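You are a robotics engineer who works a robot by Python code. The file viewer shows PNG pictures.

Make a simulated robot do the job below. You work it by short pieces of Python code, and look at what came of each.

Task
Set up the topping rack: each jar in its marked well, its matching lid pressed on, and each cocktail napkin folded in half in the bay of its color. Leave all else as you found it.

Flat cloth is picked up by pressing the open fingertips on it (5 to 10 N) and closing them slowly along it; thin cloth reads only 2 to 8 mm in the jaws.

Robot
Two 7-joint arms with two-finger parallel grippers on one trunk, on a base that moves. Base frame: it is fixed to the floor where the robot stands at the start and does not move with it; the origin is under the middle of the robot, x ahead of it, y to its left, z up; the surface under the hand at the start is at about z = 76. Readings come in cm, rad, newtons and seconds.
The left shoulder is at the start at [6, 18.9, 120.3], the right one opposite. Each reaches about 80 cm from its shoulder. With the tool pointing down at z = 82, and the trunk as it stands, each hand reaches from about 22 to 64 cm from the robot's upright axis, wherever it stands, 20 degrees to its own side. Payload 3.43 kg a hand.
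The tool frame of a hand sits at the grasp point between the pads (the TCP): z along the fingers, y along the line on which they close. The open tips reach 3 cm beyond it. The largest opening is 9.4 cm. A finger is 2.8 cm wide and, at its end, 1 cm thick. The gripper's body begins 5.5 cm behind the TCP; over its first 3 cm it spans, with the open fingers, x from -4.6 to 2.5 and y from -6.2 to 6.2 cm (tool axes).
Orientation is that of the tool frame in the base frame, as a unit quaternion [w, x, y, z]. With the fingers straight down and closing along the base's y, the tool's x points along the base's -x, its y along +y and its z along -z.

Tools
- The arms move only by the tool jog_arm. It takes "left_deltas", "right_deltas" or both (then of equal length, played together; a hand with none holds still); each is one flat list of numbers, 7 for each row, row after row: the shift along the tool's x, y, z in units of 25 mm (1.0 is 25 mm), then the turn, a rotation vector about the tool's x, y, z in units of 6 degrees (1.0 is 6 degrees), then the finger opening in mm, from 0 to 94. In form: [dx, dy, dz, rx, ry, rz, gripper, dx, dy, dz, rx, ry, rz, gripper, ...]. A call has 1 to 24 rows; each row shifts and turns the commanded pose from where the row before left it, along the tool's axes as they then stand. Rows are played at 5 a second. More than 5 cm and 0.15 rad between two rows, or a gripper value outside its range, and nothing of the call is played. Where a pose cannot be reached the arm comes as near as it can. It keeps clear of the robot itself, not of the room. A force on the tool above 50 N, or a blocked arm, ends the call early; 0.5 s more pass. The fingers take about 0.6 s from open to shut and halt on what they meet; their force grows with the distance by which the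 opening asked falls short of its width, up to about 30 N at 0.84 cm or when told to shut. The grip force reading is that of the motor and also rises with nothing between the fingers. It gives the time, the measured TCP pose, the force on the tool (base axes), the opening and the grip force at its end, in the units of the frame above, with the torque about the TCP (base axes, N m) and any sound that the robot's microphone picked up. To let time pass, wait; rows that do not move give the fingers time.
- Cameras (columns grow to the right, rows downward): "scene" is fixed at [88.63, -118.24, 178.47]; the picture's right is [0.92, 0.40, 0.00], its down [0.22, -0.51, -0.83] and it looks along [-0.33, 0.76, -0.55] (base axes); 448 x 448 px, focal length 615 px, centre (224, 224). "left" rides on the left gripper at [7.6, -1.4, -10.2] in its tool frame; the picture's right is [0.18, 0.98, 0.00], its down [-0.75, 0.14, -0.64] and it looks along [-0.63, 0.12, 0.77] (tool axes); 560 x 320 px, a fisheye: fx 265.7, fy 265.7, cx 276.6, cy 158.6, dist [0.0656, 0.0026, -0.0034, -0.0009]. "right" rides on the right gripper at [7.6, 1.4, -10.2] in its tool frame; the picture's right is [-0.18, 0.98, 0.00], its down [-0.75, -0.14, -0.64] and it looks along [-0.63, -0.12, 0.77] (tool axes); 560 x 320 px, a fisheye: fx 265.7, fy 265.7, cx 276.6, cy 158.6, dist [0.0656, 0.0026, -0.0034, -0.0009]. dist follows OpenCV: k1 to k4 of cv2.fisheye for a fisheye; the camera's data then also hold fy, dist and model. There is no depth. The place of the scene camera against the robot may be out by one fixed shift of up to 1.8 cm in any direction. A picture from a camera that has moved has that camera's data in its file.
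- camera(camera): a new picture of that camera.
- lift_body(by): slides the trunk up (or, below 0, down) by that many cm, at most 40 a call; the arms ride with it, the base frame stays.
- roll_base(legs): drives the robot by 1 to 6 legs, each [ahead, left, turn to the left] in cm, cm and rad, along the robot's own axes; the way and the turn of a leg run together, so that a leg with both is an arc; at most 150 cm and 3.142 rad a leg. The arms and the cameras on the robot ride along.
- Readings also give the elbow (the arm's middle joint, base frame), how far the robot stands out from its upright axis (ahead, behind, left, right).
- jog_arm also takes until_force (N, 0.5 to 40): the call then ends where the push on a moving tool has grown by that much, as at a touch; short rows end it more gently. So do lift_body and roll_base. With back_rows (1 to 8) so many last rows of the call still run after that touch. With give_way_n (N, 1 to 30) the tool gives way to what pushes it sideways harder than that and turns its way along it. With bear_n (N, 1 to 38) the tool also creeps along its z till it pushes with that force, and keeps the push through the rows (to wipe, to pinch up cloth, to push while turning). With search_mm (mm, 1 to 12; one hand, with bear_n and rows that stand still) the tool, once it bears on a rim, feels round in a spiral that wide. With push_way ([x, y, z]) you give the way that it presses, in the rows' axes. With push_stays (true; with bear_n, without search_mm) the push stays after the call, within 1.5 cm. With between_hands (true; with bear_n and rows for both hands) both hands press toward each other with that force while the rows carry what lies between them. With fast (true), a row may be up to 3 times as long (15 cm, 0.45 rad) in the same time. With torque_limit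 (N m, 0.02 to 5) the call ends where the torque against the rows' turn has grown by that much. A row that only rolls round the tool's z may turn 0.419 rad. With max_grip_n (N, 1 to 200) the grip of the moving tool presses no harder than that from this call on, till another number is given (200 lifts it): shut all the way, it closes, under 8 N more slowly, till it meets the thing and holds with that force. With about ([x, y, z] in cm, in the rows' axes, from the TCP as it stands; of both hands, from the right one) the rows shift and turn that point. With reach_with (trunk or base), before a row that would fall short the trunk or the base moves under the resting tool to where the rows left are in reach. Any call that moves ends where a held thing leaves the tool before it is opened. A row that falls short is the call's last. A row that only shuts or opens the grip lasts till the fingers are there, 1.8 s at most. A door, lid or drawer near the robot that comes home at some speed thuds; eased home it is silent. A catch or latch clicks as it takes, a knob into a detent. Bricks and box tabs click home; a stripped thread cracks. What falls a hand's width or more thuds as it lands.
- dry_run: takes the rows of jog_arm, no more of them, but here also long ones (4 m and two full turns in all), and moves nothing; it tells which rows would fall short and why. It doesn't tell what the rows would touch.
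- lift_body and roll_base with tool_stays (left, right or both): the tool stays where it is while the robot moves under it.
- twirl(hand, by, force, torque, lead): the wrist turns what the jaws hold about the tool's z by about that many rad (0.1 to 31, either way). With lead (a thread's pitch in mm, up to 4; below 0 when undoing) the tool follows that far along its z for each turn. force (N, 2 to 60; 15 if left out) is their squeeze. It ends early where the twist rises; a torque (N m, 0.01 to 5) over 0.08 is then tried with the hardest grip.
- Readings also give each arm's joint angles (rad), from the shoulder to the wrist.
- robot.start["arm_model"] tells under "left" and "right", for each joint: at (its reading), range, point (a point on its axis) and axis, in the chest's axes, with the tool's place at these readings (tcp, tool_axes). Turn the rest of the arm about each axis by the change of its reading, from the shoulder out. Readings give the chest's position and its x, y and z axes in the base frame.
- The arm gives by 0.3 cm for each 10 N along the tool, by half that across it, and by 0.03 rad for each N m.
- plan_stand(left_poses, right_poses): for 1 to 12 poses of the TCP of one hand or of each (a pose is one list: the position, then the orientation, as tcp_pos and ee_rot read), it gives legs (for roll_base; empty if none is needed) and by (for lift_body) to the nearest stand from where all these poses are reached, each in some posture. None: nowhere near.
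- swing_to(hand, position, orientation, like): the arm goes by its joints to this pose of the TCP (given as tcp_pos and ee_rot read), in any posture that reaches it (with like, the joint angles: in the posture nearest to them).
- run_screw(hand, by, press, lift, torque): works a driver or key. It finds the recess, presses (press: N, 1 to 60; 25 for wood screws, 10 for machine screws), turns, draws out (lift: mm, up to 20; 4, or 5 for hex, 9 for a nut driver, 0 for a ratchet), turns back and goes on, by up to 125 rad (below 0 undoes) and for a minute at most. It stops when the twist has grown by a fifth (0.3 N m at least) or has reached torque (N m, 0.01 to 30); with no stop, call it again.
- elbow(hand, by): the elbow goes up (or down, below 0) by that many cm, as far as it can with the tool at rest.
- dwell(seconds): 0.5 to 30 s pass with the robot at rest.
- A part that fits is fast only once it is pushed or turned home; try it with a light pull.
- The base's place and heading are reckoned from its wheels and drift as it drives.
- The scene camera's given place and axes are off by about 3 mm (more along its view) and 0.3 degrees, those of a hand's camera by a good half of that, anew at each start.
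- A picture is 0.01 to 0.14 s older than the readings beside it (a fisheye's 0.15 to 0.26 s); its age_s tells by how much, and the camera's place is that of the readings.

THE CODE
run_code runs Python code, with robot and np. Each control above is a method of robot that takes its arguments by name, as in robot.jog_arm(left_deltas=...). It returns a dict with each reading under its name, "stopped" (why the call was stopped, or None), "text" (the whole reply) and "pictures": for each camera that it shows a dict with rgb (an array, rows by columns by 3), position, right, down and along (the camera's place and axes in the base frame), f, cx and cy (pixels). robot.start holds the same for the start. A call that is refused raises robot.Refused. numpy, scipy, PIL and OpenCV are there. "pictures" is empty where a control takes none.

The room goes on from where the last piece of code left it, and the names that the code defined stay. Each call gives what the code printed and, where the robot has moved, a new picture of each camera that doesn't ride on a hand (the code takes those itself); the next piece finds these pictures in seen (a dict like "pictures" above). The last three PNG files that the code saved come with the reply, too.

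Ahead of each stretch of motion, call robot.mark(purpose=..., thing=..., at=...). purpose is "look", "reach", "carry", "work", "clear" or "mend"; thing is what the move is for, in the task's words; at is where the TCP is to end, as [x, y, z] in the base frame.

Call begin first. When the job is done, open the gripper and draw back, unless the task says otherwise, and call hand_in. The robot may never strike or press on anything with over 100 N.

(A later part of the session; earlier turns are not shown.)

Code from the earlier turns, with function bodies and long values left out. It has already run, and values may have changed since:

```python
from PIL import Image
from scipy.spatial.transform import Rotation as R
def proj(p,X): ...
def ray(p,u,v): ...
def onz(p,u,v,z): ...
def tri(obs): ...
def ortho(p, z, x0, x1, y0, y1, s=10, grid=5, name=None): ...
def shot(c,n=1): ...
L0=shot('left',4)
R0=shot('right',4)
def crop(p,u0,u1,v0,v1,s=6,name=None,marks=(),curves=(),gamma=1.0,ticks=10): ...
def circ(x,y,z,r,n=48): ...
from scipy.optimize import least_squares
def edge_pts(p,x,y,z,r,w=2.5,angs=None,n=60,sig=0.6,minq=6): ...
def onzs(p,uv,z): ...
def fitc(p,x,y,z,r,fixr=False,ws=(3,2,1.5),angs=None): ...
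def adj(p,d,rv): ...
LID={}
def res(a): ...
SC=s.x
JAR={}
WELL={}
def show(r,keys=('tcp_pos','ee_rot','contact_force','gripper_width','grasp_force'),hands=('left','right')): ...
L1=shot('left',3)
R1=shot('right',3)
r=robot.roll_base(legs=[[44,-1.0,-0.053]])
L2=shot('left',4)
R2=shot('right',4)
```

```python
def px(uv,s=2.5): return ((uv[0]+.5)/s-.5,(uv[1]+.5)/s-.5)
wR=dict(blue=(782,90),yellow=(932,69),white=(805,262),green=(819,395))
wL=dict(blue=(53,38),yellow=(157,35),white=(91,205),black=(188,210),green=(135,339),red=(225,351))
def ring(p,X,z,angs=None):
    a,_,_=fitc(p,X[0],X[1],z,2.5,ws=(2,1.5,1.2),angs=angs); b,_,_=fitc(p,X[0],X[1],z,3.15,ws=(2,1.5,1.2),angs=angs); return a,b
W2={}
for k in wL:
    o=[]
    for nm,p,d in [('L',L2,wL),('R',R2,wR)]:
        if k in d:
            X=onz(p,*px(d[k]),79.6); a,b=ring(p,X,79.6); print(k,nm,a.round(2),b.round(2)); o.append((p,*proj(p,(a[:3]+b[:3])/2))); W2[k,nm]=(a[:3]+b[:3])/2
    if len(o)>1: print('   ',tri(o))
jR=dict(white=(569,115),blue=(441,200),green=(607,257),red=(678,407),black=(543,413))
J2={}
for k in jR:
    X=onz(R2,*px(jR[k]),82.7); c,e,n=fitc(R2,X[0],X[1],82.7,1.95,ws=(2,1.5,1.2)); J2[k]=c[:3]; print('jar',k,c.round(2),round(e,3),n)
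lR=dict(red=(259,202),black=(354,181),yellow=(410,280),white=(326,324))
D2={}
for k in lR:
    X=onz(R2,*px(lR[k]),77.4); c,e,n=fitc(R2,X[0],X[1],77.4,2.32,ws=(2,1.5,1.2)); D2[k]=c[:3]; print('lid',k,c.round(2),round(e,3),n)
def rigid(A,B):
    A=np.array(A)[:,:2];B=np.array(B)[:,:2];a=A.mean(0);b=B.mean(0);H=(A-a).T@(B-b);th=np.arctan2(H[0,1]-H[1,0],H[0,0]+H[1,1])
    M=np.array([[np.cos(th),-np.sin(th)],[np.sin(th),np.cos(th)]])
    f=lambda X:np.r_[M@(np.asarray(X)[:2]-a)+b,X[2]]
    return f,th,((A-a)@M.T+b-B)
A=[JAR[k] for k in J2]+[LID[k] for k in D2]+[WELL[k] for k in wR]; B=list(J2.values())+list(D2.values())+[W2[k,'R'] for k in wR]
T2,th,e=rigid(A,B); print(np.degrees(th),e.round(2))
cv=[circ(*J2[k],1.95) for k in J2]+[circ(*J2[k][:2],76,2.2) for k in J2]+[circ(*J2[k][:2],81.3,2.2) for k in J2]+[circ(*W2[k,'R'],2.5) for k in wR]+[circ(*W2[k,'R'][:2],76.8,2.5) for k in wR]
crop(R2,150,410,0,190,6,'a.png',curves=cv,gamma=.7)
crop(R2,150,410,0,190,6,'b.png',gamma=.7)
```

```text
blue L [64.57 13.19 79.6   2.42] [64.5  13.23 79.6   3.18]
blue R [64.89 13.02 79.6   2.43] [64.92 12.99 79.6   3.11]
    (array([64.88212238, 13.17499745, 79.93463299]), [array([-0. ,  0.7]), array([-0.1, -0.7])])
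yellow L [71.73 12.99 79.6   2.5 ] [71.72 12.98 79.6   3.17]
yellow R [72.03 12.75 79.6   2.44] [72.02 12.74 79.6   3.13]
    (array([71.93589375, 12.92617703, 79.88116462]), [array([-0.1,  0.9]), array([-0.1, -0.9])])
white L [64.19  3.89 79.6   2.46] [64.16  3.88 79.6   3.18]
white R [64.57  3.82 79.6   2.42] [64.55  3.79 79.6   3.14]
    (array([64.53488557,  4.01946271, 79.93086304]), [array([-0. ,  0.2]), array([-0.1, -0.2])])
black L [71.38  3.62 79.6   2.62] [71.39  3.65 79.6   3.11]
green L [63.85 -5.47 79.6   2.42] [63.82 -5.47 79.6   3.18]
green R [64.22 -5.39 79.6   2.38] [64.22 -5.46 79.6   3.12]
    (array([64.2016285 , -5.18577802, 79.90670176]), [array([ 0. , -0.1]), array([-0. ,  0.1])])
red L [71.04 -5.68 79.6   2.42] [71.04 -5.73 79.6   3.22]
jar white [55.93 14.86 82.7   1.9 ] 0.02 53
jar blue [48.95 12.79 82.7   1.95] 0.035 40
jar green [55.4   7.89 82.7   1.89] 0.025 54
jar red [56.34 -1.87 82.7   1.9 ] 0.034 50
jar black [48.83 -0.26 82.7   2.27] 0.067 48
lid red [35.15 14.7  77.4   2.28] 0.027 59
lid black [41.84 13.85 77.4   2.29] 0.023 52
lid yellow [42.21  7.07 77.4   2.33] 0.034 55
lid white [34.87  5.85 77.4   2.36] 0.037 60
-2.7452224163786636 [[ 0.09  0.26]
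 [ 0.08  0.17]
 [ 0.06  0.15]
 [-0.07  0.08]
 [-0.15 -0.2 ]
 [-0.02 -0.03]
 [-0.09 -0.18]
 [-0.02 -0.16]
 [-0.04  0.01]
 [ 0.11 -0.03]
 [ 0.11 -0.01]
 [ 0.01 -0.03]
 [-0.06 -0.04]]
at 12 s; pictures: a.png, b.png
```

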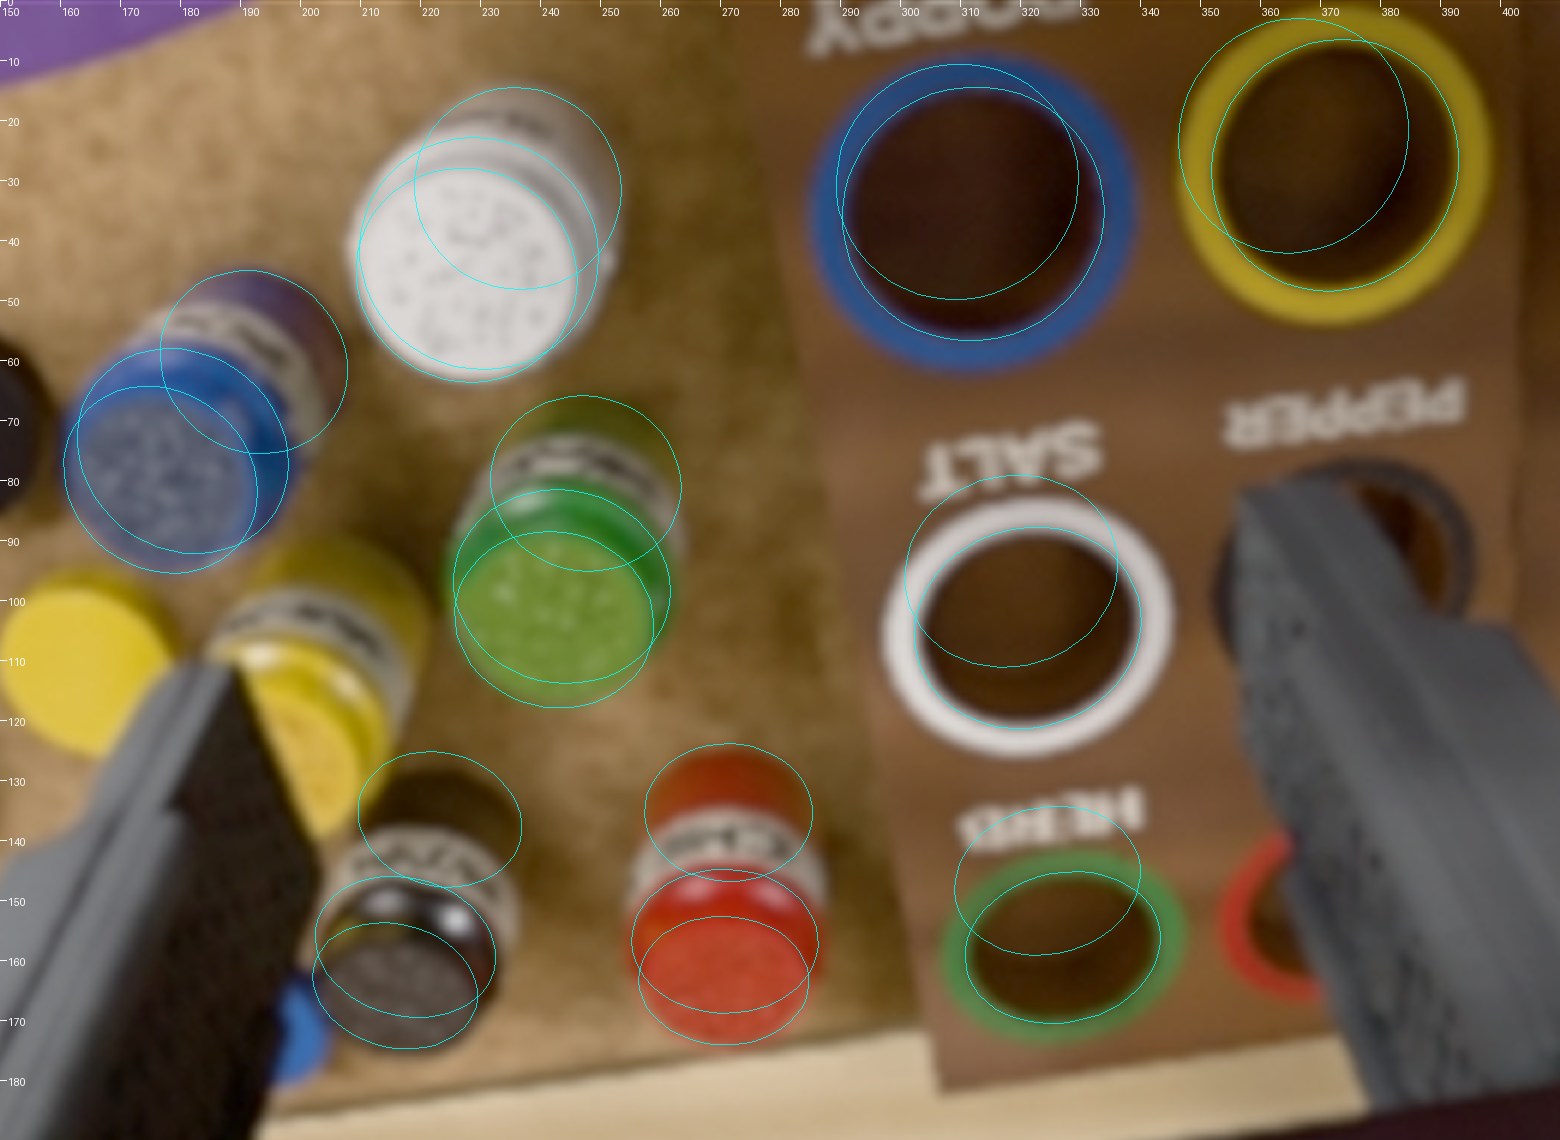

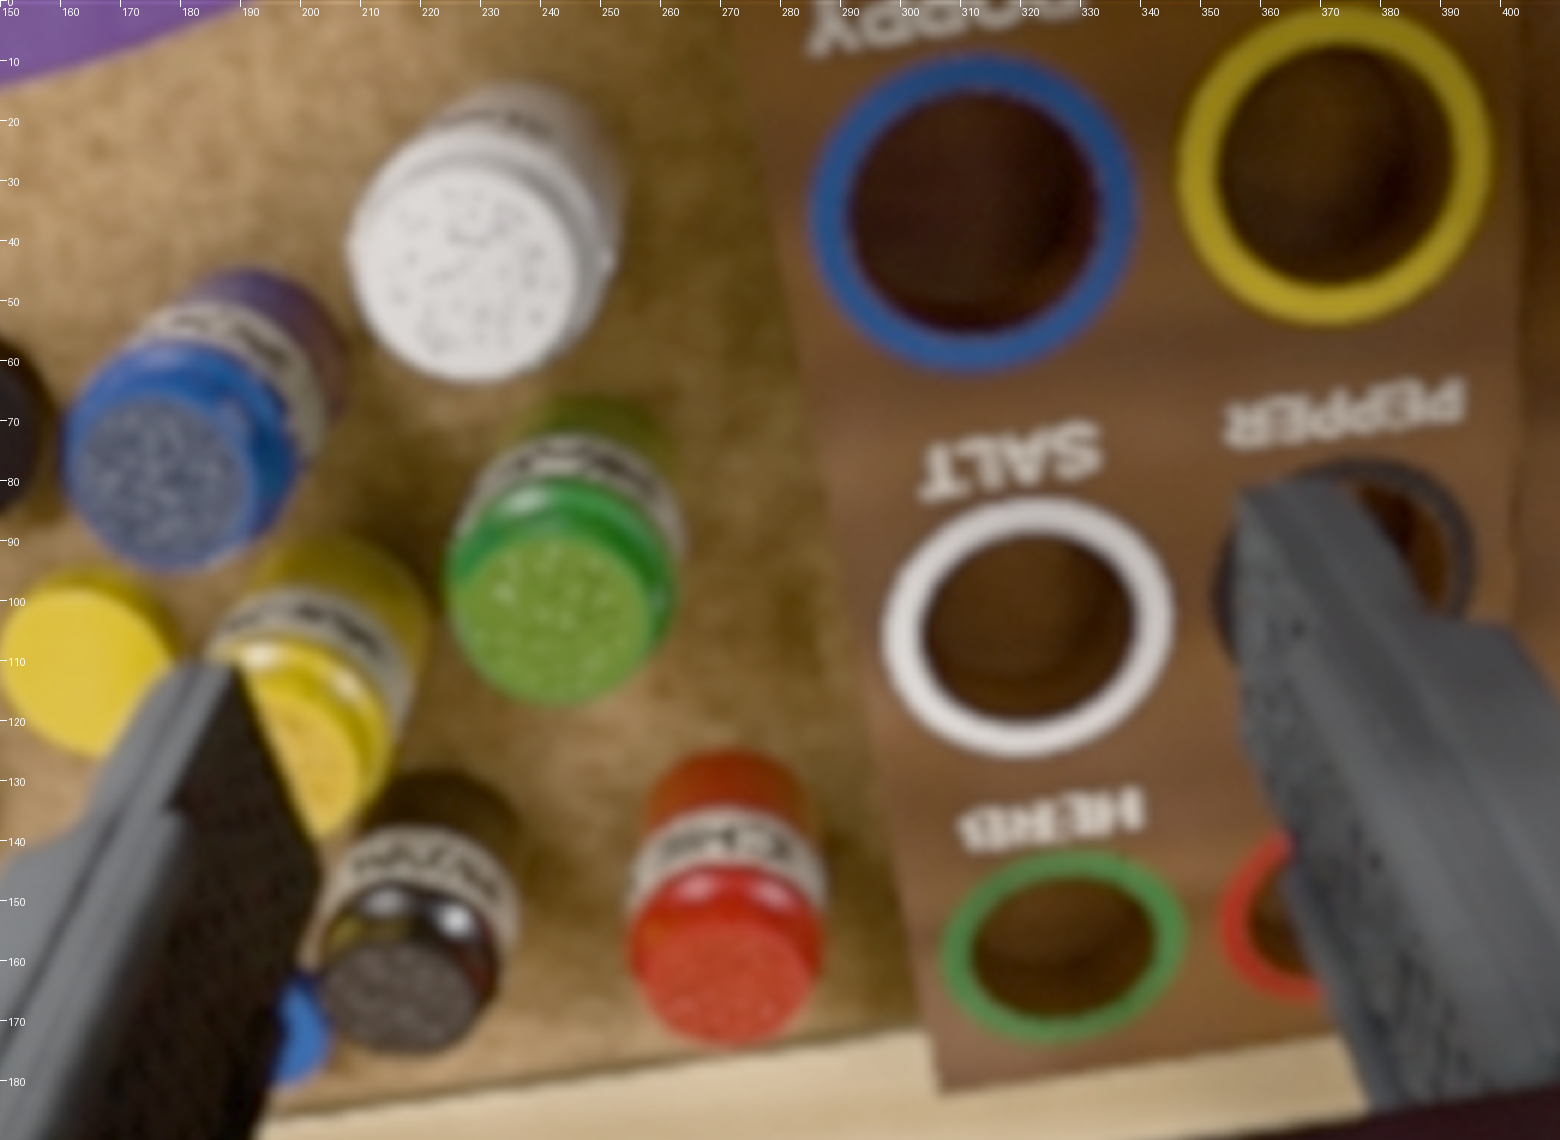

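```python
ST=dict(r)
def upd(r):
    for k,v in r.items():
        if k not in('pictures',): ST[k]=v
    return r
def q2R(q): return R.from_quat([q[1],q[2],q[3],q[0]])
def R2q(Rm): q=Rm.as_quat(); return [float(q[3]),float(q[0]),float(q[1]),float(q[2])]
def pose(h): return np.array(ST[h+'_tcp_pos'],float),q2R(ST[h+'_ee_rot'])
def down(yaw,tx=0,ty=0):
    # yaw (deg): heading of the hand (the way its camera looks); then tilts about the tool's x and y
    return R.from_euler('z',yaw,degrees=True)*q2R([0,0,1,0])*R.from_rotvec(np.radians([tx,0,0]))*R.from_rotvec(np.radians([0,ty,0]))
def rows_from(p0,R0_,seq):
    out=[]; p,Rm=np.array(p0,float),R0_
    for (pn,Rn,g) in seq:
        d=Rm.inv().apply(np.array(pn)-p)/2.5; rv=np.degrees((Rm.inv()*Rn).as_rotvec())/6
        out+= [*map(float,d),*map(float,rv),float(g)]; p,Rm=np.array(pn,float),Rn
    return out
def smooth_poly(P,rad):
    P=[np.array(a,float) for a in P]; out=[P[0]]
    for i in range(1,len(P)-1):
        a,b,c=P[i-1],P[i],P[i+1]; la,lc=np.linalg.norm(a-b),np.linalg.norm(c-b)
        if la<1e-6 or lc<1e-6: continue
        ri=rad[i-1] if np.ndim(rad) else rad
        s=b+(a-b)/la*min(ri,la*(.5 if i>1 else 1)); e=b+(c-b)/lc*min(ri,lc*(.5 if i<len(P)-2 else 1))
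        for t in np.linspace(0,1,12): out.append((1-t)**2*s+2*t*(1-t)*b+t*t*e)
    out.append(P[-1]); return np.array(out)
def ease(n):
    t=(np.arange(n)+.5)/n; v=np.minimum(1,np.minimum(t,1-t)/.3*.85+.15); return np.cumsum(v)/v.sum()
def plan(h,P,Rn=None,g=None,v=2.6,rad=3,n=None,gspan=(0,.7),rspan=(0,1),g0=None):
    p0,Ra=pose(h); Rn=Ra if Rn is None else Rn
    C=smooth_poly([p0]+list(P),rad); s=np.r_[0,np.cumsum(np.linalg.norm(np.diff(C,axis=0),axis=1))]
    rv=(Ra.inv()*Rn).as_rotvec()
    if n is None: n=int(min(24,max(2,np.ceil(s[-1]/v*1.3),np.ceil(np.linalg.norm(rv)/(rspan[1]-rspan[0])/.13*1.36))))
    g0=GR[h] if g0 is None else g0; g=g0 if g is None else g; seq=[]
    for f in ease(n):
        p=np.array([np.interp(f*s[-1],s,C[:,i]) for i in range(3)])
        fr=np.clip((f-rspan[0])/(rspan[1]-rspan[0]),0,1); fg=np.clip((f-gspan[0])/(gspan[1]-gspan[0]+1e-9),0,1)
        seq.append((p,Ra*R.from_rotvec(rv*fr),g0+(g-g0)*fg))
    return seq
GR=dict(left=94,right=94)
def play(h,seq,quiet=False,**kw):
    r=upd(robot.jog_arm(**{h+'_deltas':rows_from(*pose(h),seq)},**kw)); GR[h]=seq[-1][2]
    if not quiet:
        show(r,hands=(h,)); extra=[l for l in r['text'].split('\n') if not any(l.startswith(s) for s in ('clock','left_','right_','trunk travel','robot x','stands out','chest '))]
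        if extra: print('  >>',extra)
    return r
def go(h,P,Rn=None,g=None,kw={},**k): return play(h,plan(h,P,Rn,g,**k),**kw)
YAW=-92.8; RD=down(YAW); print(R2q(RD))
tg=[[56.3,-1.9,82.8],[56.3,-1.9,91.5],[71.4,-5.7,91.5],[71.4,-5.7,83.3],[41,-5,79.2],[34.5,-2,79.2],[35,14.7,79.2],[72,12.8,83]]
print(robot.dry_run(right_deltas=rows_from(*pose('right'),[(p,RD,56) for p in tg]))['text'])
def tool_marks(h,w):
    p,Rm=pose(h); return [p+Rm.apply([a,b*w/2,z]) for a in(-1.4,1.4) for b in(-1,1) for z in (3,)]
crop(R2,140,420,60,200,5,'a.png',marks=tool_marks('right',9.4),gamma=.6)
p,Rm=pose('right'); print(Rm.inv().apply(R2['position']-p),[Rm.inv().apply(R2[k]).round(4) for k in('right','down','along')])
for pp,rr in((R0,robot.start),):
    p,Rm=np.array(rr['right_tcp_pos']),q2R(rr['right_ee_rot']); print(Rm.inv().apply(pp['position']-p),[Rm.inv().apply(pp[k]).round(4) for k in('right','down','along')])
```

```text
[0.0, 0.7241718614374675, 0.6896195437356698, 0.0]
every row is in reach
[  7.67562805   1.38685002 -10.42145772] [array([-0.1824,  0.9832, -0.001 ]), array([-0.7539, -0.1405, -0.6416]), array([-0.6312, -0.1164,  0.767 ])]
[  7.49743005   1.58497743 -10.28502257] [array([-1.869e-01,  9.823e-01, -1.000e-04]), array([-0.7522, -0.1432, -0.6432]), array([-0.6319, -0.1201,  0.7656])]
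at 12 s; pictures: scene, a.png
```

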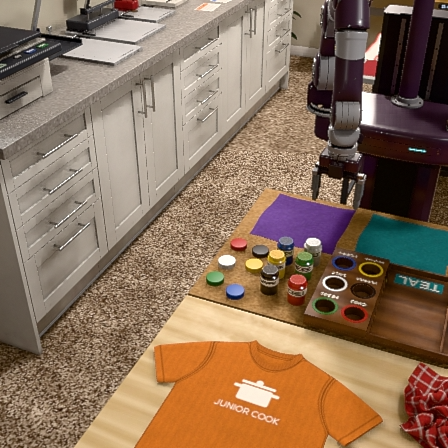

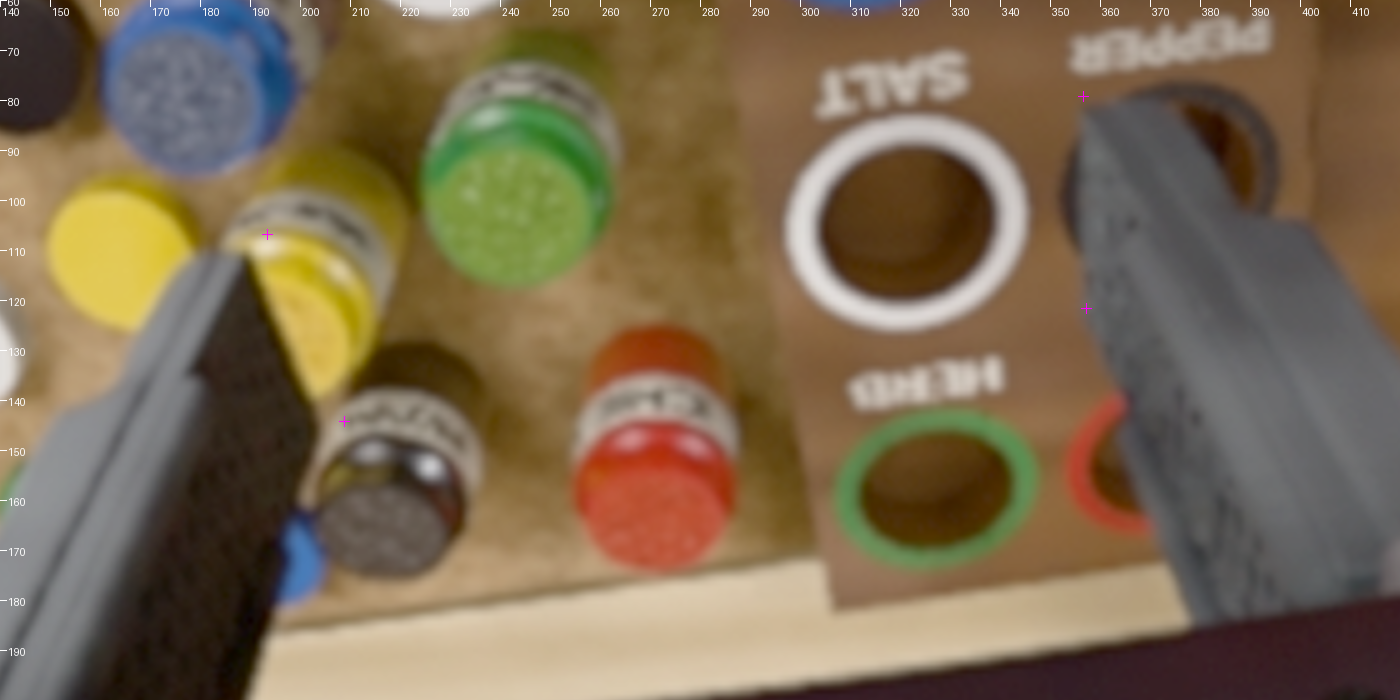

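```python
def _mount(sg):
    al=np.array([-0.6303,-0.1187*sg,0.7672]); al/=np.linalg.norm(al)
    ri=np.array([-0.1847*sg,0.9828,0]); ri-=al*(ri@al); ri/=np.linalg.norm(ri)
    return np.array([7.57,1.42*sg,-10.2]),R.from_matrix(np.stack([ri,np.cross(al,ri),al],1))
MT=dict(right=_mount(1),left=_mount(-1))
def tcp_of(p,h):
    Rc=R.from_matrix(np.stack([p['right'],p['down'],p['along']],1)); Rt=Rc*MT[h][1].inv()
    return p['position']-Rt.apply(MT[h][0]),Rt
def pose(h):
    return tcp_of(robot.camera(camera=h)['pictures'][h],h)
def ypr(Rm):
    z=Rm.apply([0,0,1]); f=Rm.apply([-1,0,0]); return np.degrees([np.arctan2(f[1],f[0]),z[0],z[1]]).round(2)
p,Rm=pose('right'); print(p,ypr(Rm))
robot.mark(purpose='reach',thing='salt jar (white)',at=[55.95,14.95,82.9])
r=go('right',[[55.95,14.95,92],[55.95,14.95,88.5]],RD,58)
R3=shot('right',4); p,Rm=tcp_of(R3,'right'); print(p,ypr(Rm))
Image.fromarray(R3['rgb']).resize((1400,800),Image.LANCZOS).save('a.png')
```

```text
[ 60.92139304  13.71551654 100.03486931] [-9.278e+01 -2.000e-02  4.000e-02]
t 14.5 stopped: None
  right [[55.79, 14.84, 88.49], [-0.001, 0.725, 0.689, 0.001], [-0.1, -0.1, -0.3], 5.8, 0.1]
  >> ["right joints allow a turn about the tool's z of: [5.585, -5.934]"]
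[55.90182123 14.93710311 88.58725329] [-9.273e+01  1.000e-02  1.700e-01]
at 15 s; pictures: scene, a.png
```

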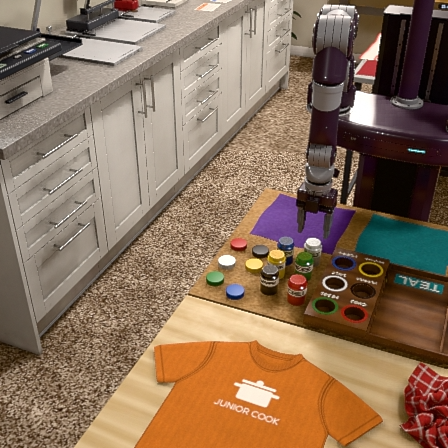

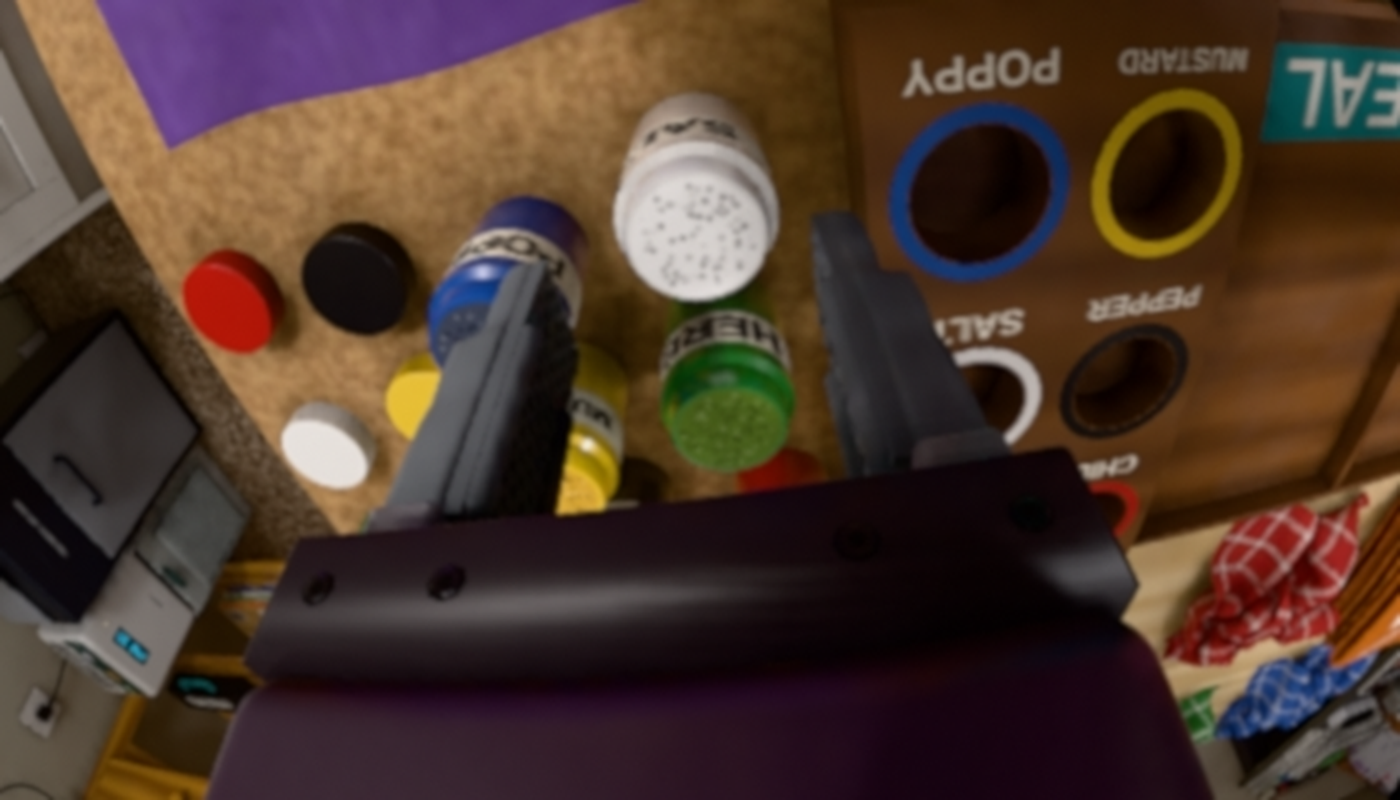

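```python
def rays_cam(p,uv):
    q=dict(p); q.update(position=np.zeros(3),right=np.array([1.,0,0]),down=np.array([0,1.,0]),along=np.array([0,0,1.]))
    return np.array([ray(q,u,v) for u,v in uv])
def cam_fix(p,h,m,e=np.zeros(6)):
    t,Rt=tcp_of(p,h); t=t+e[:3]; Rt=R.from_rotvec(e[3:])*Rt
    Rc=(Rt*R.from_rotvec(m[3:])*MT[h][1]).as_matrix(); q=dict(p)
    q.update(position=t+Rt.apply(MT[h][0]+m[:3]),right=Rc[:,0],down=Rc[:,1],along=Rc[:,2]); return q
OB=[]  # (view, object, edge rays)
VW={'R0':(R0,'right',0),'L0':(L0,'left',0),'R2':(R2,'right',2),'L2':(L2,'left',2),'R3':(R3,'right',2)}
X0={}
for k in LID: X0['lid',k]=T2(LID[k])
for k in WELL: X0['well',k]=T2(np.r_[WELL[k][:2],79.9])+[0,0.1,0]
for k in JAR: X0['jar',k]=J2[k] if k in J2 and k!='black' else T2(JAR[k])
RAD={'lid':2.32,'well':3.12,'jar':1.9}
def addobs(vn,objs,guess=None):
    p,h,fr=VW[vn]
    for o in objs:
        X=X0[o] if fr==2 else {'lid':LID,'jar':JAR}[o[0]][o[1]]
        c,e,n=fitc(p,X[0],X[1],X[2],RAD[o[0]],fixr=True,ws=(3,2,1.5))
        E=edge_pts(p,*c,1.3); d=np.hypot(*(onzs(p,E,c[2])[:,:2]-c[:2]).T)-c[3]; E=E[np.abs(d)<.12]
        OB.append((vn,o,rays_cam(p,E),E)); print(vn,o,c.round(2),round(e,3),len(E))
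addobs('R0',[('lid',k) for k in('red','white','green','blue')]+[('jar','black')])
addobs('L0',[('lid',k) for k in('red','white','green','blue','yellow')]+[('jar','yellow')])
addobs('L2',[('well',k) for k in('white','green','yellow','red')])
addobs('R2',[('well',k) for k in('white','green','yellow','blue')]+[('lid',k) for k in('red','white','yellow')]+[('jar',k) for k in('white','green','red','blue')])
addobs('R3',[('well',k) for k in('yellow','blue')]+[('lid',k) for k in('red','white')]+[('jar',k) for k in('white','green')])
crop(R3,190,370,20,200,7,'a.png',curves=[circ(*X0['jar','white'],1.9),circ(*X0['jar','green'],1.9)],gamma=.7)
crop(R2,170,380,65,165,7,'b.png',gamma=.6)
```

```text
R0 ('lid', 'red') [37.2  13.26 77.4   2.32] 0.052 57
R0 ('lid', 'white') [37.29  4.47 77.4   2.32] 0.022 60
R0 ('lid', 'green') [37.22 -3.22 77.4   2.32] 0.038 57
R0 ('lid', 'blue') [43.98 -6.13 77.4   2.32] 0.026 60
R0 ('jar', 'black') [51.45 -1.55 82.7   1.9 ] 0.051 42
L0 ('lid', 'red') [36.94 13.33 77.4   2.32] 0.025 57
L0 ('lid', 'white') [37.07  4.46 77.4   2.32] 0.031 60
L0 ('lid', 'green') [36.99 -3.3  77.4   2.32] 0.032 56
L0 ('lid', 'blue') [43.86 -6.12 77.4   2.32] 0.031 59
L0 ('lid', 'yellow') [44.38  5.9  77.4   2.32] 0.028 60
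L0 ('jar', 'yellow') [50.95  5.07 82.7   1.9 ] 0.047 40
L2 ('well', 'white') [64.51  4.05 79.9   3.12] 0.032 60
L2 ('well', 'green') [64.21 -5.2  79.9   3.12] 0.03 40
L2 ('well', 'yellow') [71.98 13.02 79.9   3.12] 0.03 43
L2 ('well', 'red') [70.58 -5.63 79.9   3.12] 0.122 21
R2 ('well', 'white') [64.53  3.96 79.9   3.12] 0.023 60
R2 ('well', 'green') [64.21 -5.17 79.9   3.12] 0.039 52
R2 ('well', 'yellow') [71.93 12.83 79.9   3.12] 0.024 60
R2 ('well', 'blue') [64.89 13.07 79.9   3.12] 0.041 60
R2 ('lid', 'red') [35.15 14.72 77.4   2.32] 0.044 57
R2 ('lid', 'white') [34.89  5.84 77.4   2.32] 0.049 58
R2 ('lid', 'yellow') [42.2   7.07 77.4   2.32] 0.029 51
R2 ('jar', 'white') [55.93 14.86 82.7   1.9 ] 0.019 53
R2 ('jar', 'green') [55.39  7.89 82.7   1.9 ] 0.026 51
R2 ('jar', 'red') [56.34 -1.88 82.7   1.9 ] 0.044 44
R2 ('jar', 'blue') [48.94 12.7  82.7   1.9 ] 0.072 45
R3 ('well', 'yellow') [71.8  12.75 79.9   3.12] 0.038 60
R3 ('well', 'blue') [64.81 12.98 79.9   3.12] 0.049 59
R3 ('lid', 'red') [35.08 14.57 77.4   2.32] 0.035 57
R3 ('lid', 'white') [34.84  5.7  77.4   2.32] 0.043 46
R3 ('jar', 'white') [55.95 14.67 82.7   1.9 ] 0.019 51
R3 ('jar', 'green') [55.42  7.67 82.7   1.9 ] 0.035 54
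at 15 s; pictures: a.png, b.png
```

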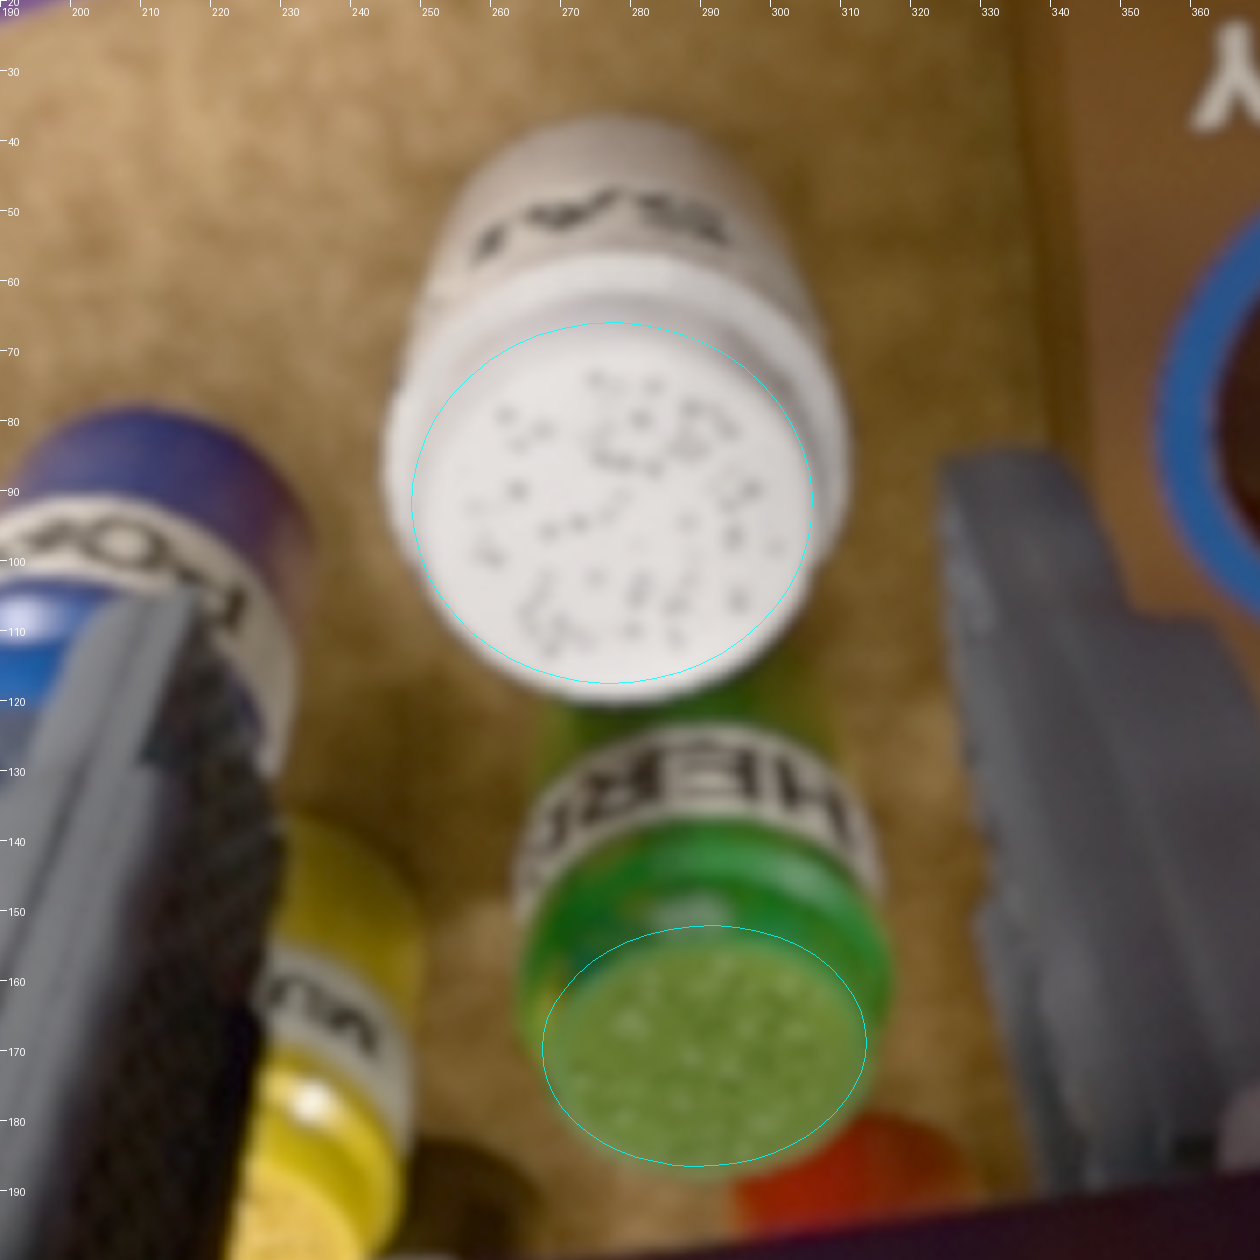

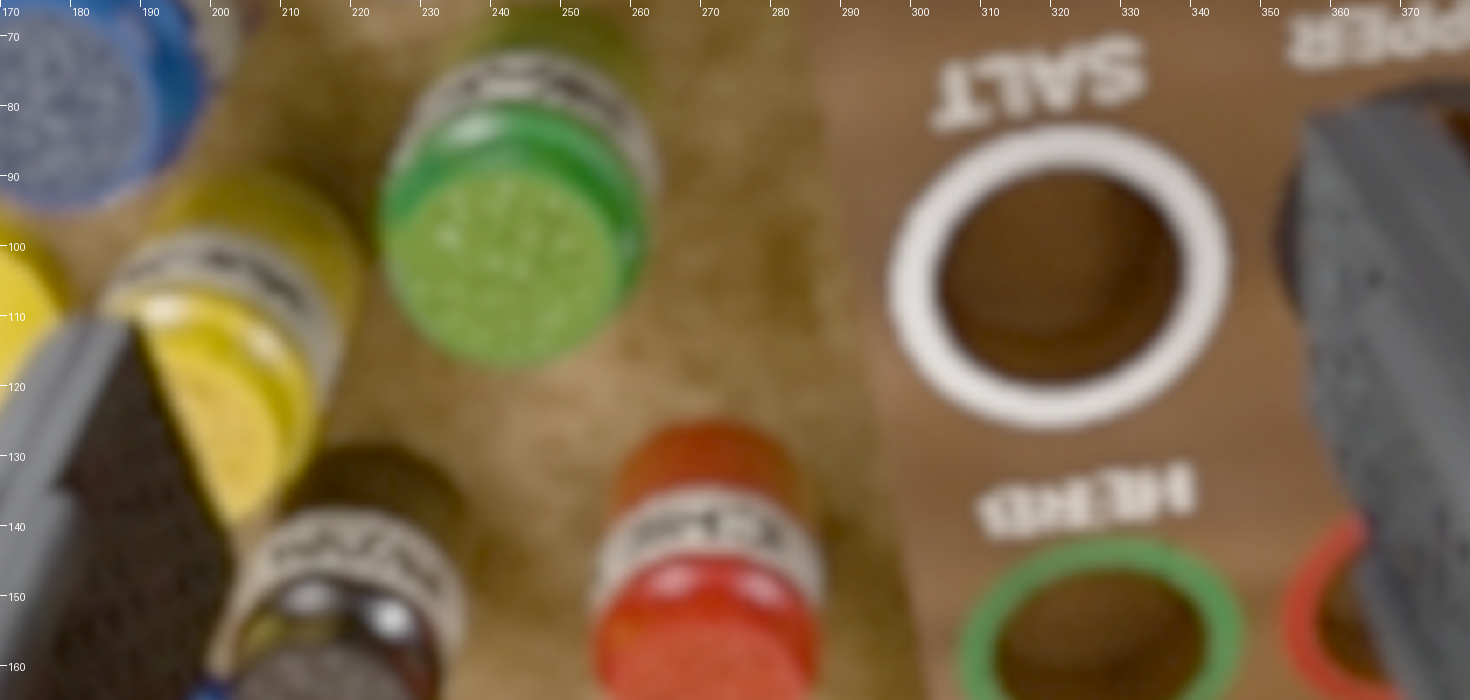

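```python
OB=[o for o in OB if not(o[0]=='L2' and o[1]==('well','red'))]
FT=[('R2',9.41,(188.3,110.6),(356.3,81.7)),('R3',5.8,(217.7,104.2),(323.8,86.0))]
def bundle(verbose=True):
    objs=sorted({o[1] for o in OB}); vns=list(VW)
    def unpack(a):
        d=dict(m=dict(right=a[0:6],left=a[6:12]),T=a[12:15],z=dict(zip(['lid','well','jar'],a[15:18])),r=dict(zip(['lid','well','jar'],a[18:21])),f=a[21:24])
        i=24; d['e']={v:a[i+6*j:i+6*j+6] for j,v in enumerate(vns)}; i+=6*len(vns); d['o']={o:a[i+2*j:i+2*j+2] for j,o in enumerate(objs)}; return d
    t0=T2([0,0,0])
    a0=np.r_[np.zeros(12),t0[0],t0[1],th,77.4,79.9,82.7,2.32,3.12,1.9,1.4,3.0,0.1,np.zeros(6*len(vns)),np.concatenate([X0[o][:2] for o in objs])]
    def rs(a):
        d=unpack(a); out=[]
        C={v:cam_fix(VW[v][0],VW[v][1],d['m'][VW[v][1]],d['e'][v]) for v in vns}
        for vn,o,rc,E in OB:
            q=C[vn]; D=rc@np.stack([q['right'],q['down'],q['along']]); t=(d['z'][o[0]]-q['position'][2])/D[:,2]; Q=q['position'][:2]+D[:,:2]*t[:,None]
            if VW[vn][2]==0:
                c,s_=np.cos(d['T'][2]),np.sin(d['T'][2]); Q=Q@np.array([[c,s_],[-s_,c]])+d['T'][:2]
            out.append((np.hypot(*(Q-d['o'][o]).T)-d['r'][o[0]])/t*265.7/0.8)
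        for vn,w,a_,b_ in FT:
            q=cam_fix(VW[vn][0],'right',d['m']['right']); t,Rt=tcp_of(VW[vn][0],'right')
            for sg,uv in((-1,a_),(1,b_)): out.append((proj(q,t+Rt.apply([d['f'][0],sg*(w/2+d['f'][2]),d['f'][1]]))-uv)/0.5)
        out.append((d['f']-[1.4,3,0.1])/[.08,.1,.1])
        for h in d['m']: out.append(d['m'][h]/([.15]*3+[.003]*3))
        for v in vns: out.append(d['e'][v]/([.03]*3+[.0007]*3))
        return np.concatenate(out)
    s=least_squares(rs,a0,x_scale='jac'); d=unpack(s.x)
    sd=unpack(np.sqrt(np.diag(np.linalg.pinv(s.jac.T@s.jac))))
    if verbose:
        print('rms',np.sqrt(np.mean(s.fun**2)))
        for h in d['m']: print(h,d['m'][h].round(4),sd['m'][h].round(4))
        print(d['z'],d['r'],d['f'])
        for v in vns: print(v,d['e'][v].round(4))
        for o in objs: print(o,d['o'][o].round(2),sd['o'][o].round(2))
    return d
B=bundle()
```

```text
rms 0.41449680675593864
right [ 0.121   0.1184 -0.0561 -0.0022  0.0017 -0.0036] [0.0768 0.0297 0.0992 0.0012 0.0017 0.0019]
left [-1.242e-01  7.180e-02  1.372e-01 -1.000e-03  1.300e-03  1.000e-04] [0.0985 0.1051 0.1105 0.002  0.0019 0.0019]
{'lid': np.float64(77.45078194388462), 'well': np.float64(79.79453420769671), 'jar': np.float64(83.00973466406285)} {'lid': np.float64(2.3092770183837557), 'well': np.float64(3.1081342095844877), 'jar': np.float64(1.8762860801831223)} [1.40128232 2.96637645 0.09753092]
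R0 [ 0.0065  0.0046 -0.0059  0.0001 -0.0001  0.0002]
L0 [-0.0065 -0.0046  0.0118 -0.0005 -0.0001 -0.0003]
R2 [-0.0235 -0.0487  0.0013 -0.0004  0.0004  0.0002]
L2 [ 0.0069 -0.0119 -0.0173  0.0001 -0.0005  0.0003]
R3 [ 0.0166  0.0605  0.0101  0.0005 -0.0003 -0.    ]
('jar', 'black') [48.87 -0.61] [0.11 0.13]
('jar', 'blue') [49.27 12.83] [0.06 0.09]
('jar', 'green') [55.68  8.11] [0.04 0.1 ]
('jar', 'red') [56.65 -1.55] [0.05 0.12]
('jar', 'white') [56.18 15.  ] [0.04 0.08]
('jar', 'yellow') [48.7   6.31] [0.11 0.13]
('lid', 'blue') [41.52 -4.86] [0.1  0.13]
('lid', 'green') [34.83 -1.78] [0.11 0.13]
('lid', 'red') [35.36 14.72] [0.1 0.1]
('lid', 'white') [35.17  5.9 ] [0.1  0.11]
('lid', 'yellow') [42.47  7.1 ] [0.08 0.11]
('well', 'blue') [65.09 13.15] [0.04 0.08]
('well', 'green') [64.48 -5.19] [0.06 0.12]
('well', 'white') [64.77  4.  ] [0.04 0.1 ]
('well', 'yellow') [72.17 12.92] [0.05 0.09]
at 15 s; pictures: none, as the robot has not moved
```

```python
def look(h,n=3):
    p=shot(h,n); q=cam_fix(p,h,B['m'][h]); q['tcp'],q['Rt']=tcp_of(p,h); q['raw']=p; return q
def big(p,name='a.png',s=2.5,gamma=.8,**k): 
    im=(255*(p['rgb']/255.)**gamma).astype(np.uint8); Image.fromarray(im).resize((int(im.shape[1]*s),int(im.shape[0]*s)),Image.LANCZOS).save(name)
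JX={k:B['o']['jar',k].copy() for k in JAR}
WX={k:B['o']['well',k].copy() for k in('blue','green','white','yellow')}
WX['black']=WX['white']+WX['yellow']-WX['blue']; WX['red']=WX['green']+WX['yellow']-WX['blue']; print(WX)
def grip_at(h,p,Rn,g_open,g_shut,v=2.0,**kw):
    seq=plan(h,[p],Rn,g_open,v=v,gspan=(0,.4)); seq+=[(seq[-1][0],Rn,g_open),(seq[-1][0],Rn,g_shut)]
    return play(h,seq,**kw)
r=grip_at('right',[*JX['white'],82.9],RD,54,30)
V=look('right'); print(V['tcp'],ypr(V['Rt']))
c=fitc(V,*JX['white'],83,1.88,fixr=False); print(c)
crop(V,170,390,60,220,6,'a.png',curves=[circ(*JX['white'],83,1.88),circ(*JX['white'],76,2.25)],gamma=.8)
```

```text
{'blue': array([65.08805415, 13.14889077]), 'green': array([64.47822052, -5.19038011]), 'white': array([64.7652034 ,  3.99565946]), 'yellow': array([72.17149828, 12.91942852]), 'black': array([71.84864753,  3.76619721]), 'red': array([71.56166465, -5.41984236])}
t 16.4 stopped: None
  right [[56.11, 14.86, 82.83], [0.0, 0.725, 0.689, 0.0], [-0.1, -0.1, 0.1], 4.5, 29.9]
  >> ["right joints allow a turn about the tool's z of: [5.585, -5.934]"]
[56.13887552 14.93021544 83.029201  ] [-9.283e+01  1.000e-02  0.000e+00]
(array([56.20138572, 14.95252528, 83.        ,  1.84536497]), 0.013407221469038832, 47)
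at 16 s; pictures: scene, a.png
```

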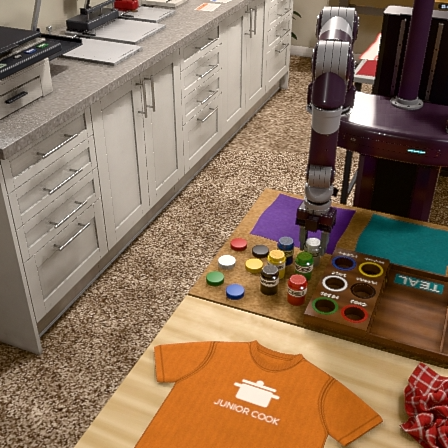

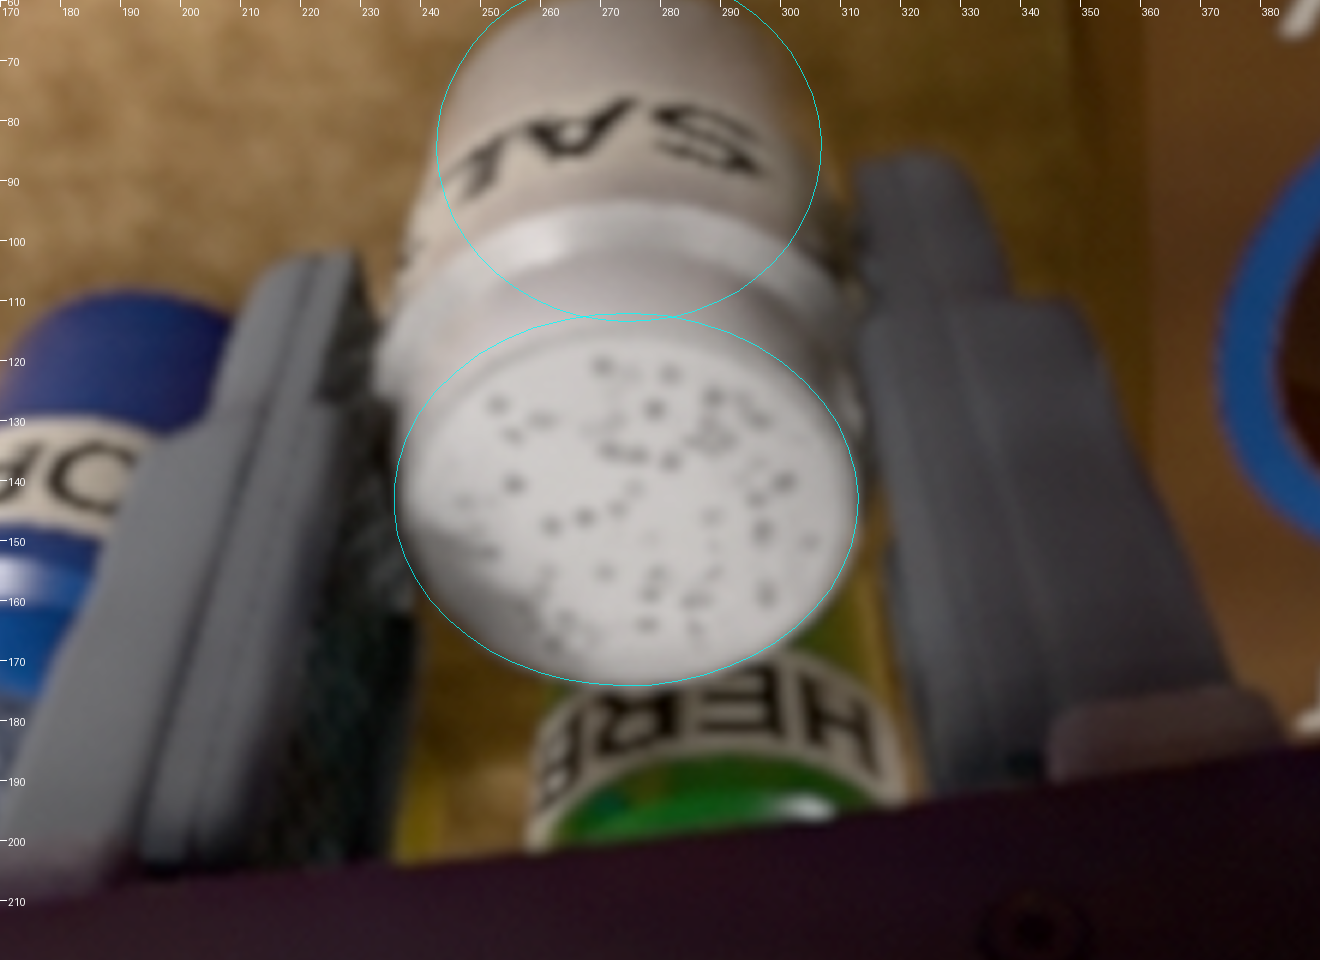

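```python
robot.mark(purpose='carry',thing='salt jar (white)',at=[*WX['white'],83.6])
off=np.array([0.05,0.02])
w=WX['white']-off
r=go('right',[[*V['tcp'][:2],91.5],[*w,91.5],[*w,87.6]],RD,rad=3)
V=look('right'); print(V['tcp'],ypr(V['Rt']))
def wells_seen(V,ks,pr=True):
    out={}
    for k in ks:
        c,e,n=fitc(V,*WX[k],79.8,3.11,fixr=True,ws=(3,2,1.5)); out[k]=c[:2]
        if pr: print(' well',k,c[:2].round(2),(c[:2]-WX[k]).round(2),round(e,3),n)
    return out
wells_seen(V,['blue','yellow','black','white'])
t=V['tcp']; c=fitc(V,t[0],t[1],t[2],1.86,fixr=True); print(c)
big(V); crop(V,170,450,0,220,5,'b.png',curves=[circ(*c[0]),circ(t[0],t[1],t[2]-7,2.2)]+[circ(*WX[k],79.8,rr) for k in WX for rr in(2.45,3.11)],gamma=.8)
```

```text
t 19.4 stopped: None
  right [[64.76, 3.85, 87.21], [-0.001, 0.725, 0.689, -0.001], [0.6, -0.3, -1.0], 4.5, 30.0]
  >> ["right joints allow a turn about the tool's z of: [2.618, -3.316]"]
[64.8139588   3.97872807 87.37851064] [-9.285e+01 -0.000e+00 -6.000e-02]
 well blue [65.32 12.98] [ 0.23 -0.17] 0.02 10
Traceback (most recent call last):
  File "code16", line 13, in <module>
    wells_seen(V,['blue','yellow','black','white'])
    ~~~~~~~~~~^^^^^^^^^^^^^^^^^^^^^^^^^^^^^^^^^^^^^
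  File "code16", line 10, in wells_seen
    c,e,n=fitc(V,*WX[k],79.8,3.11,fixr=True,ws=(3,2,1.5)); out[k]=c[:2]
          ~~~~^^^^^^^^^^^^^^^^^^^^^^^^^^^^^^^^^^^^^^^^^^^
  File "code4", line 19, in fitc
    E=edge_pts(p,x,y,z,r,w,angs); Q=onzs(p,E,z)[:,:2]
                                    ~~~~~~~~~~~^^^^^^
IndexError: too many indices for array: array is 1-dimensional, but 2 were indexed
at 19 s; pictures: scene
```

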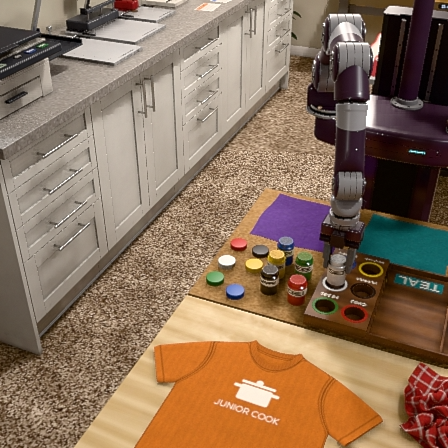

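```python
wells_seen(V,['black'])
print(fitc(V,*WX['white'],79.8,3.11,fixr=True,angs=np.arange(20,160,4)))
t=V['tcp']; c=fitc(V,t[0],t[1],t[2],1.86,fixr=True); print(c)
big(V); crop(V,170,450,0,220,5,'b.png',curves=[circ(*c[0]),circ(t[0],t[1],t[2]-7,2.2)]+[circ(*WX[k],79.8,rr) for k in WX for rr in(2.45,3.11)],gamma=.8)
```

```text
well black [71.89  3.8 ] [0.04 0.03] 0.029 34
(array([64.84364267,  3.89052925, 79.8       ,  3.11      ]), 0.013453758613835909, 35)
(array([64.87835223,  4.01891557, 87.37851064,  1.86      ]), 0.02205022242319221, 50)
at 19 s; pictures: a.png, b.png
```

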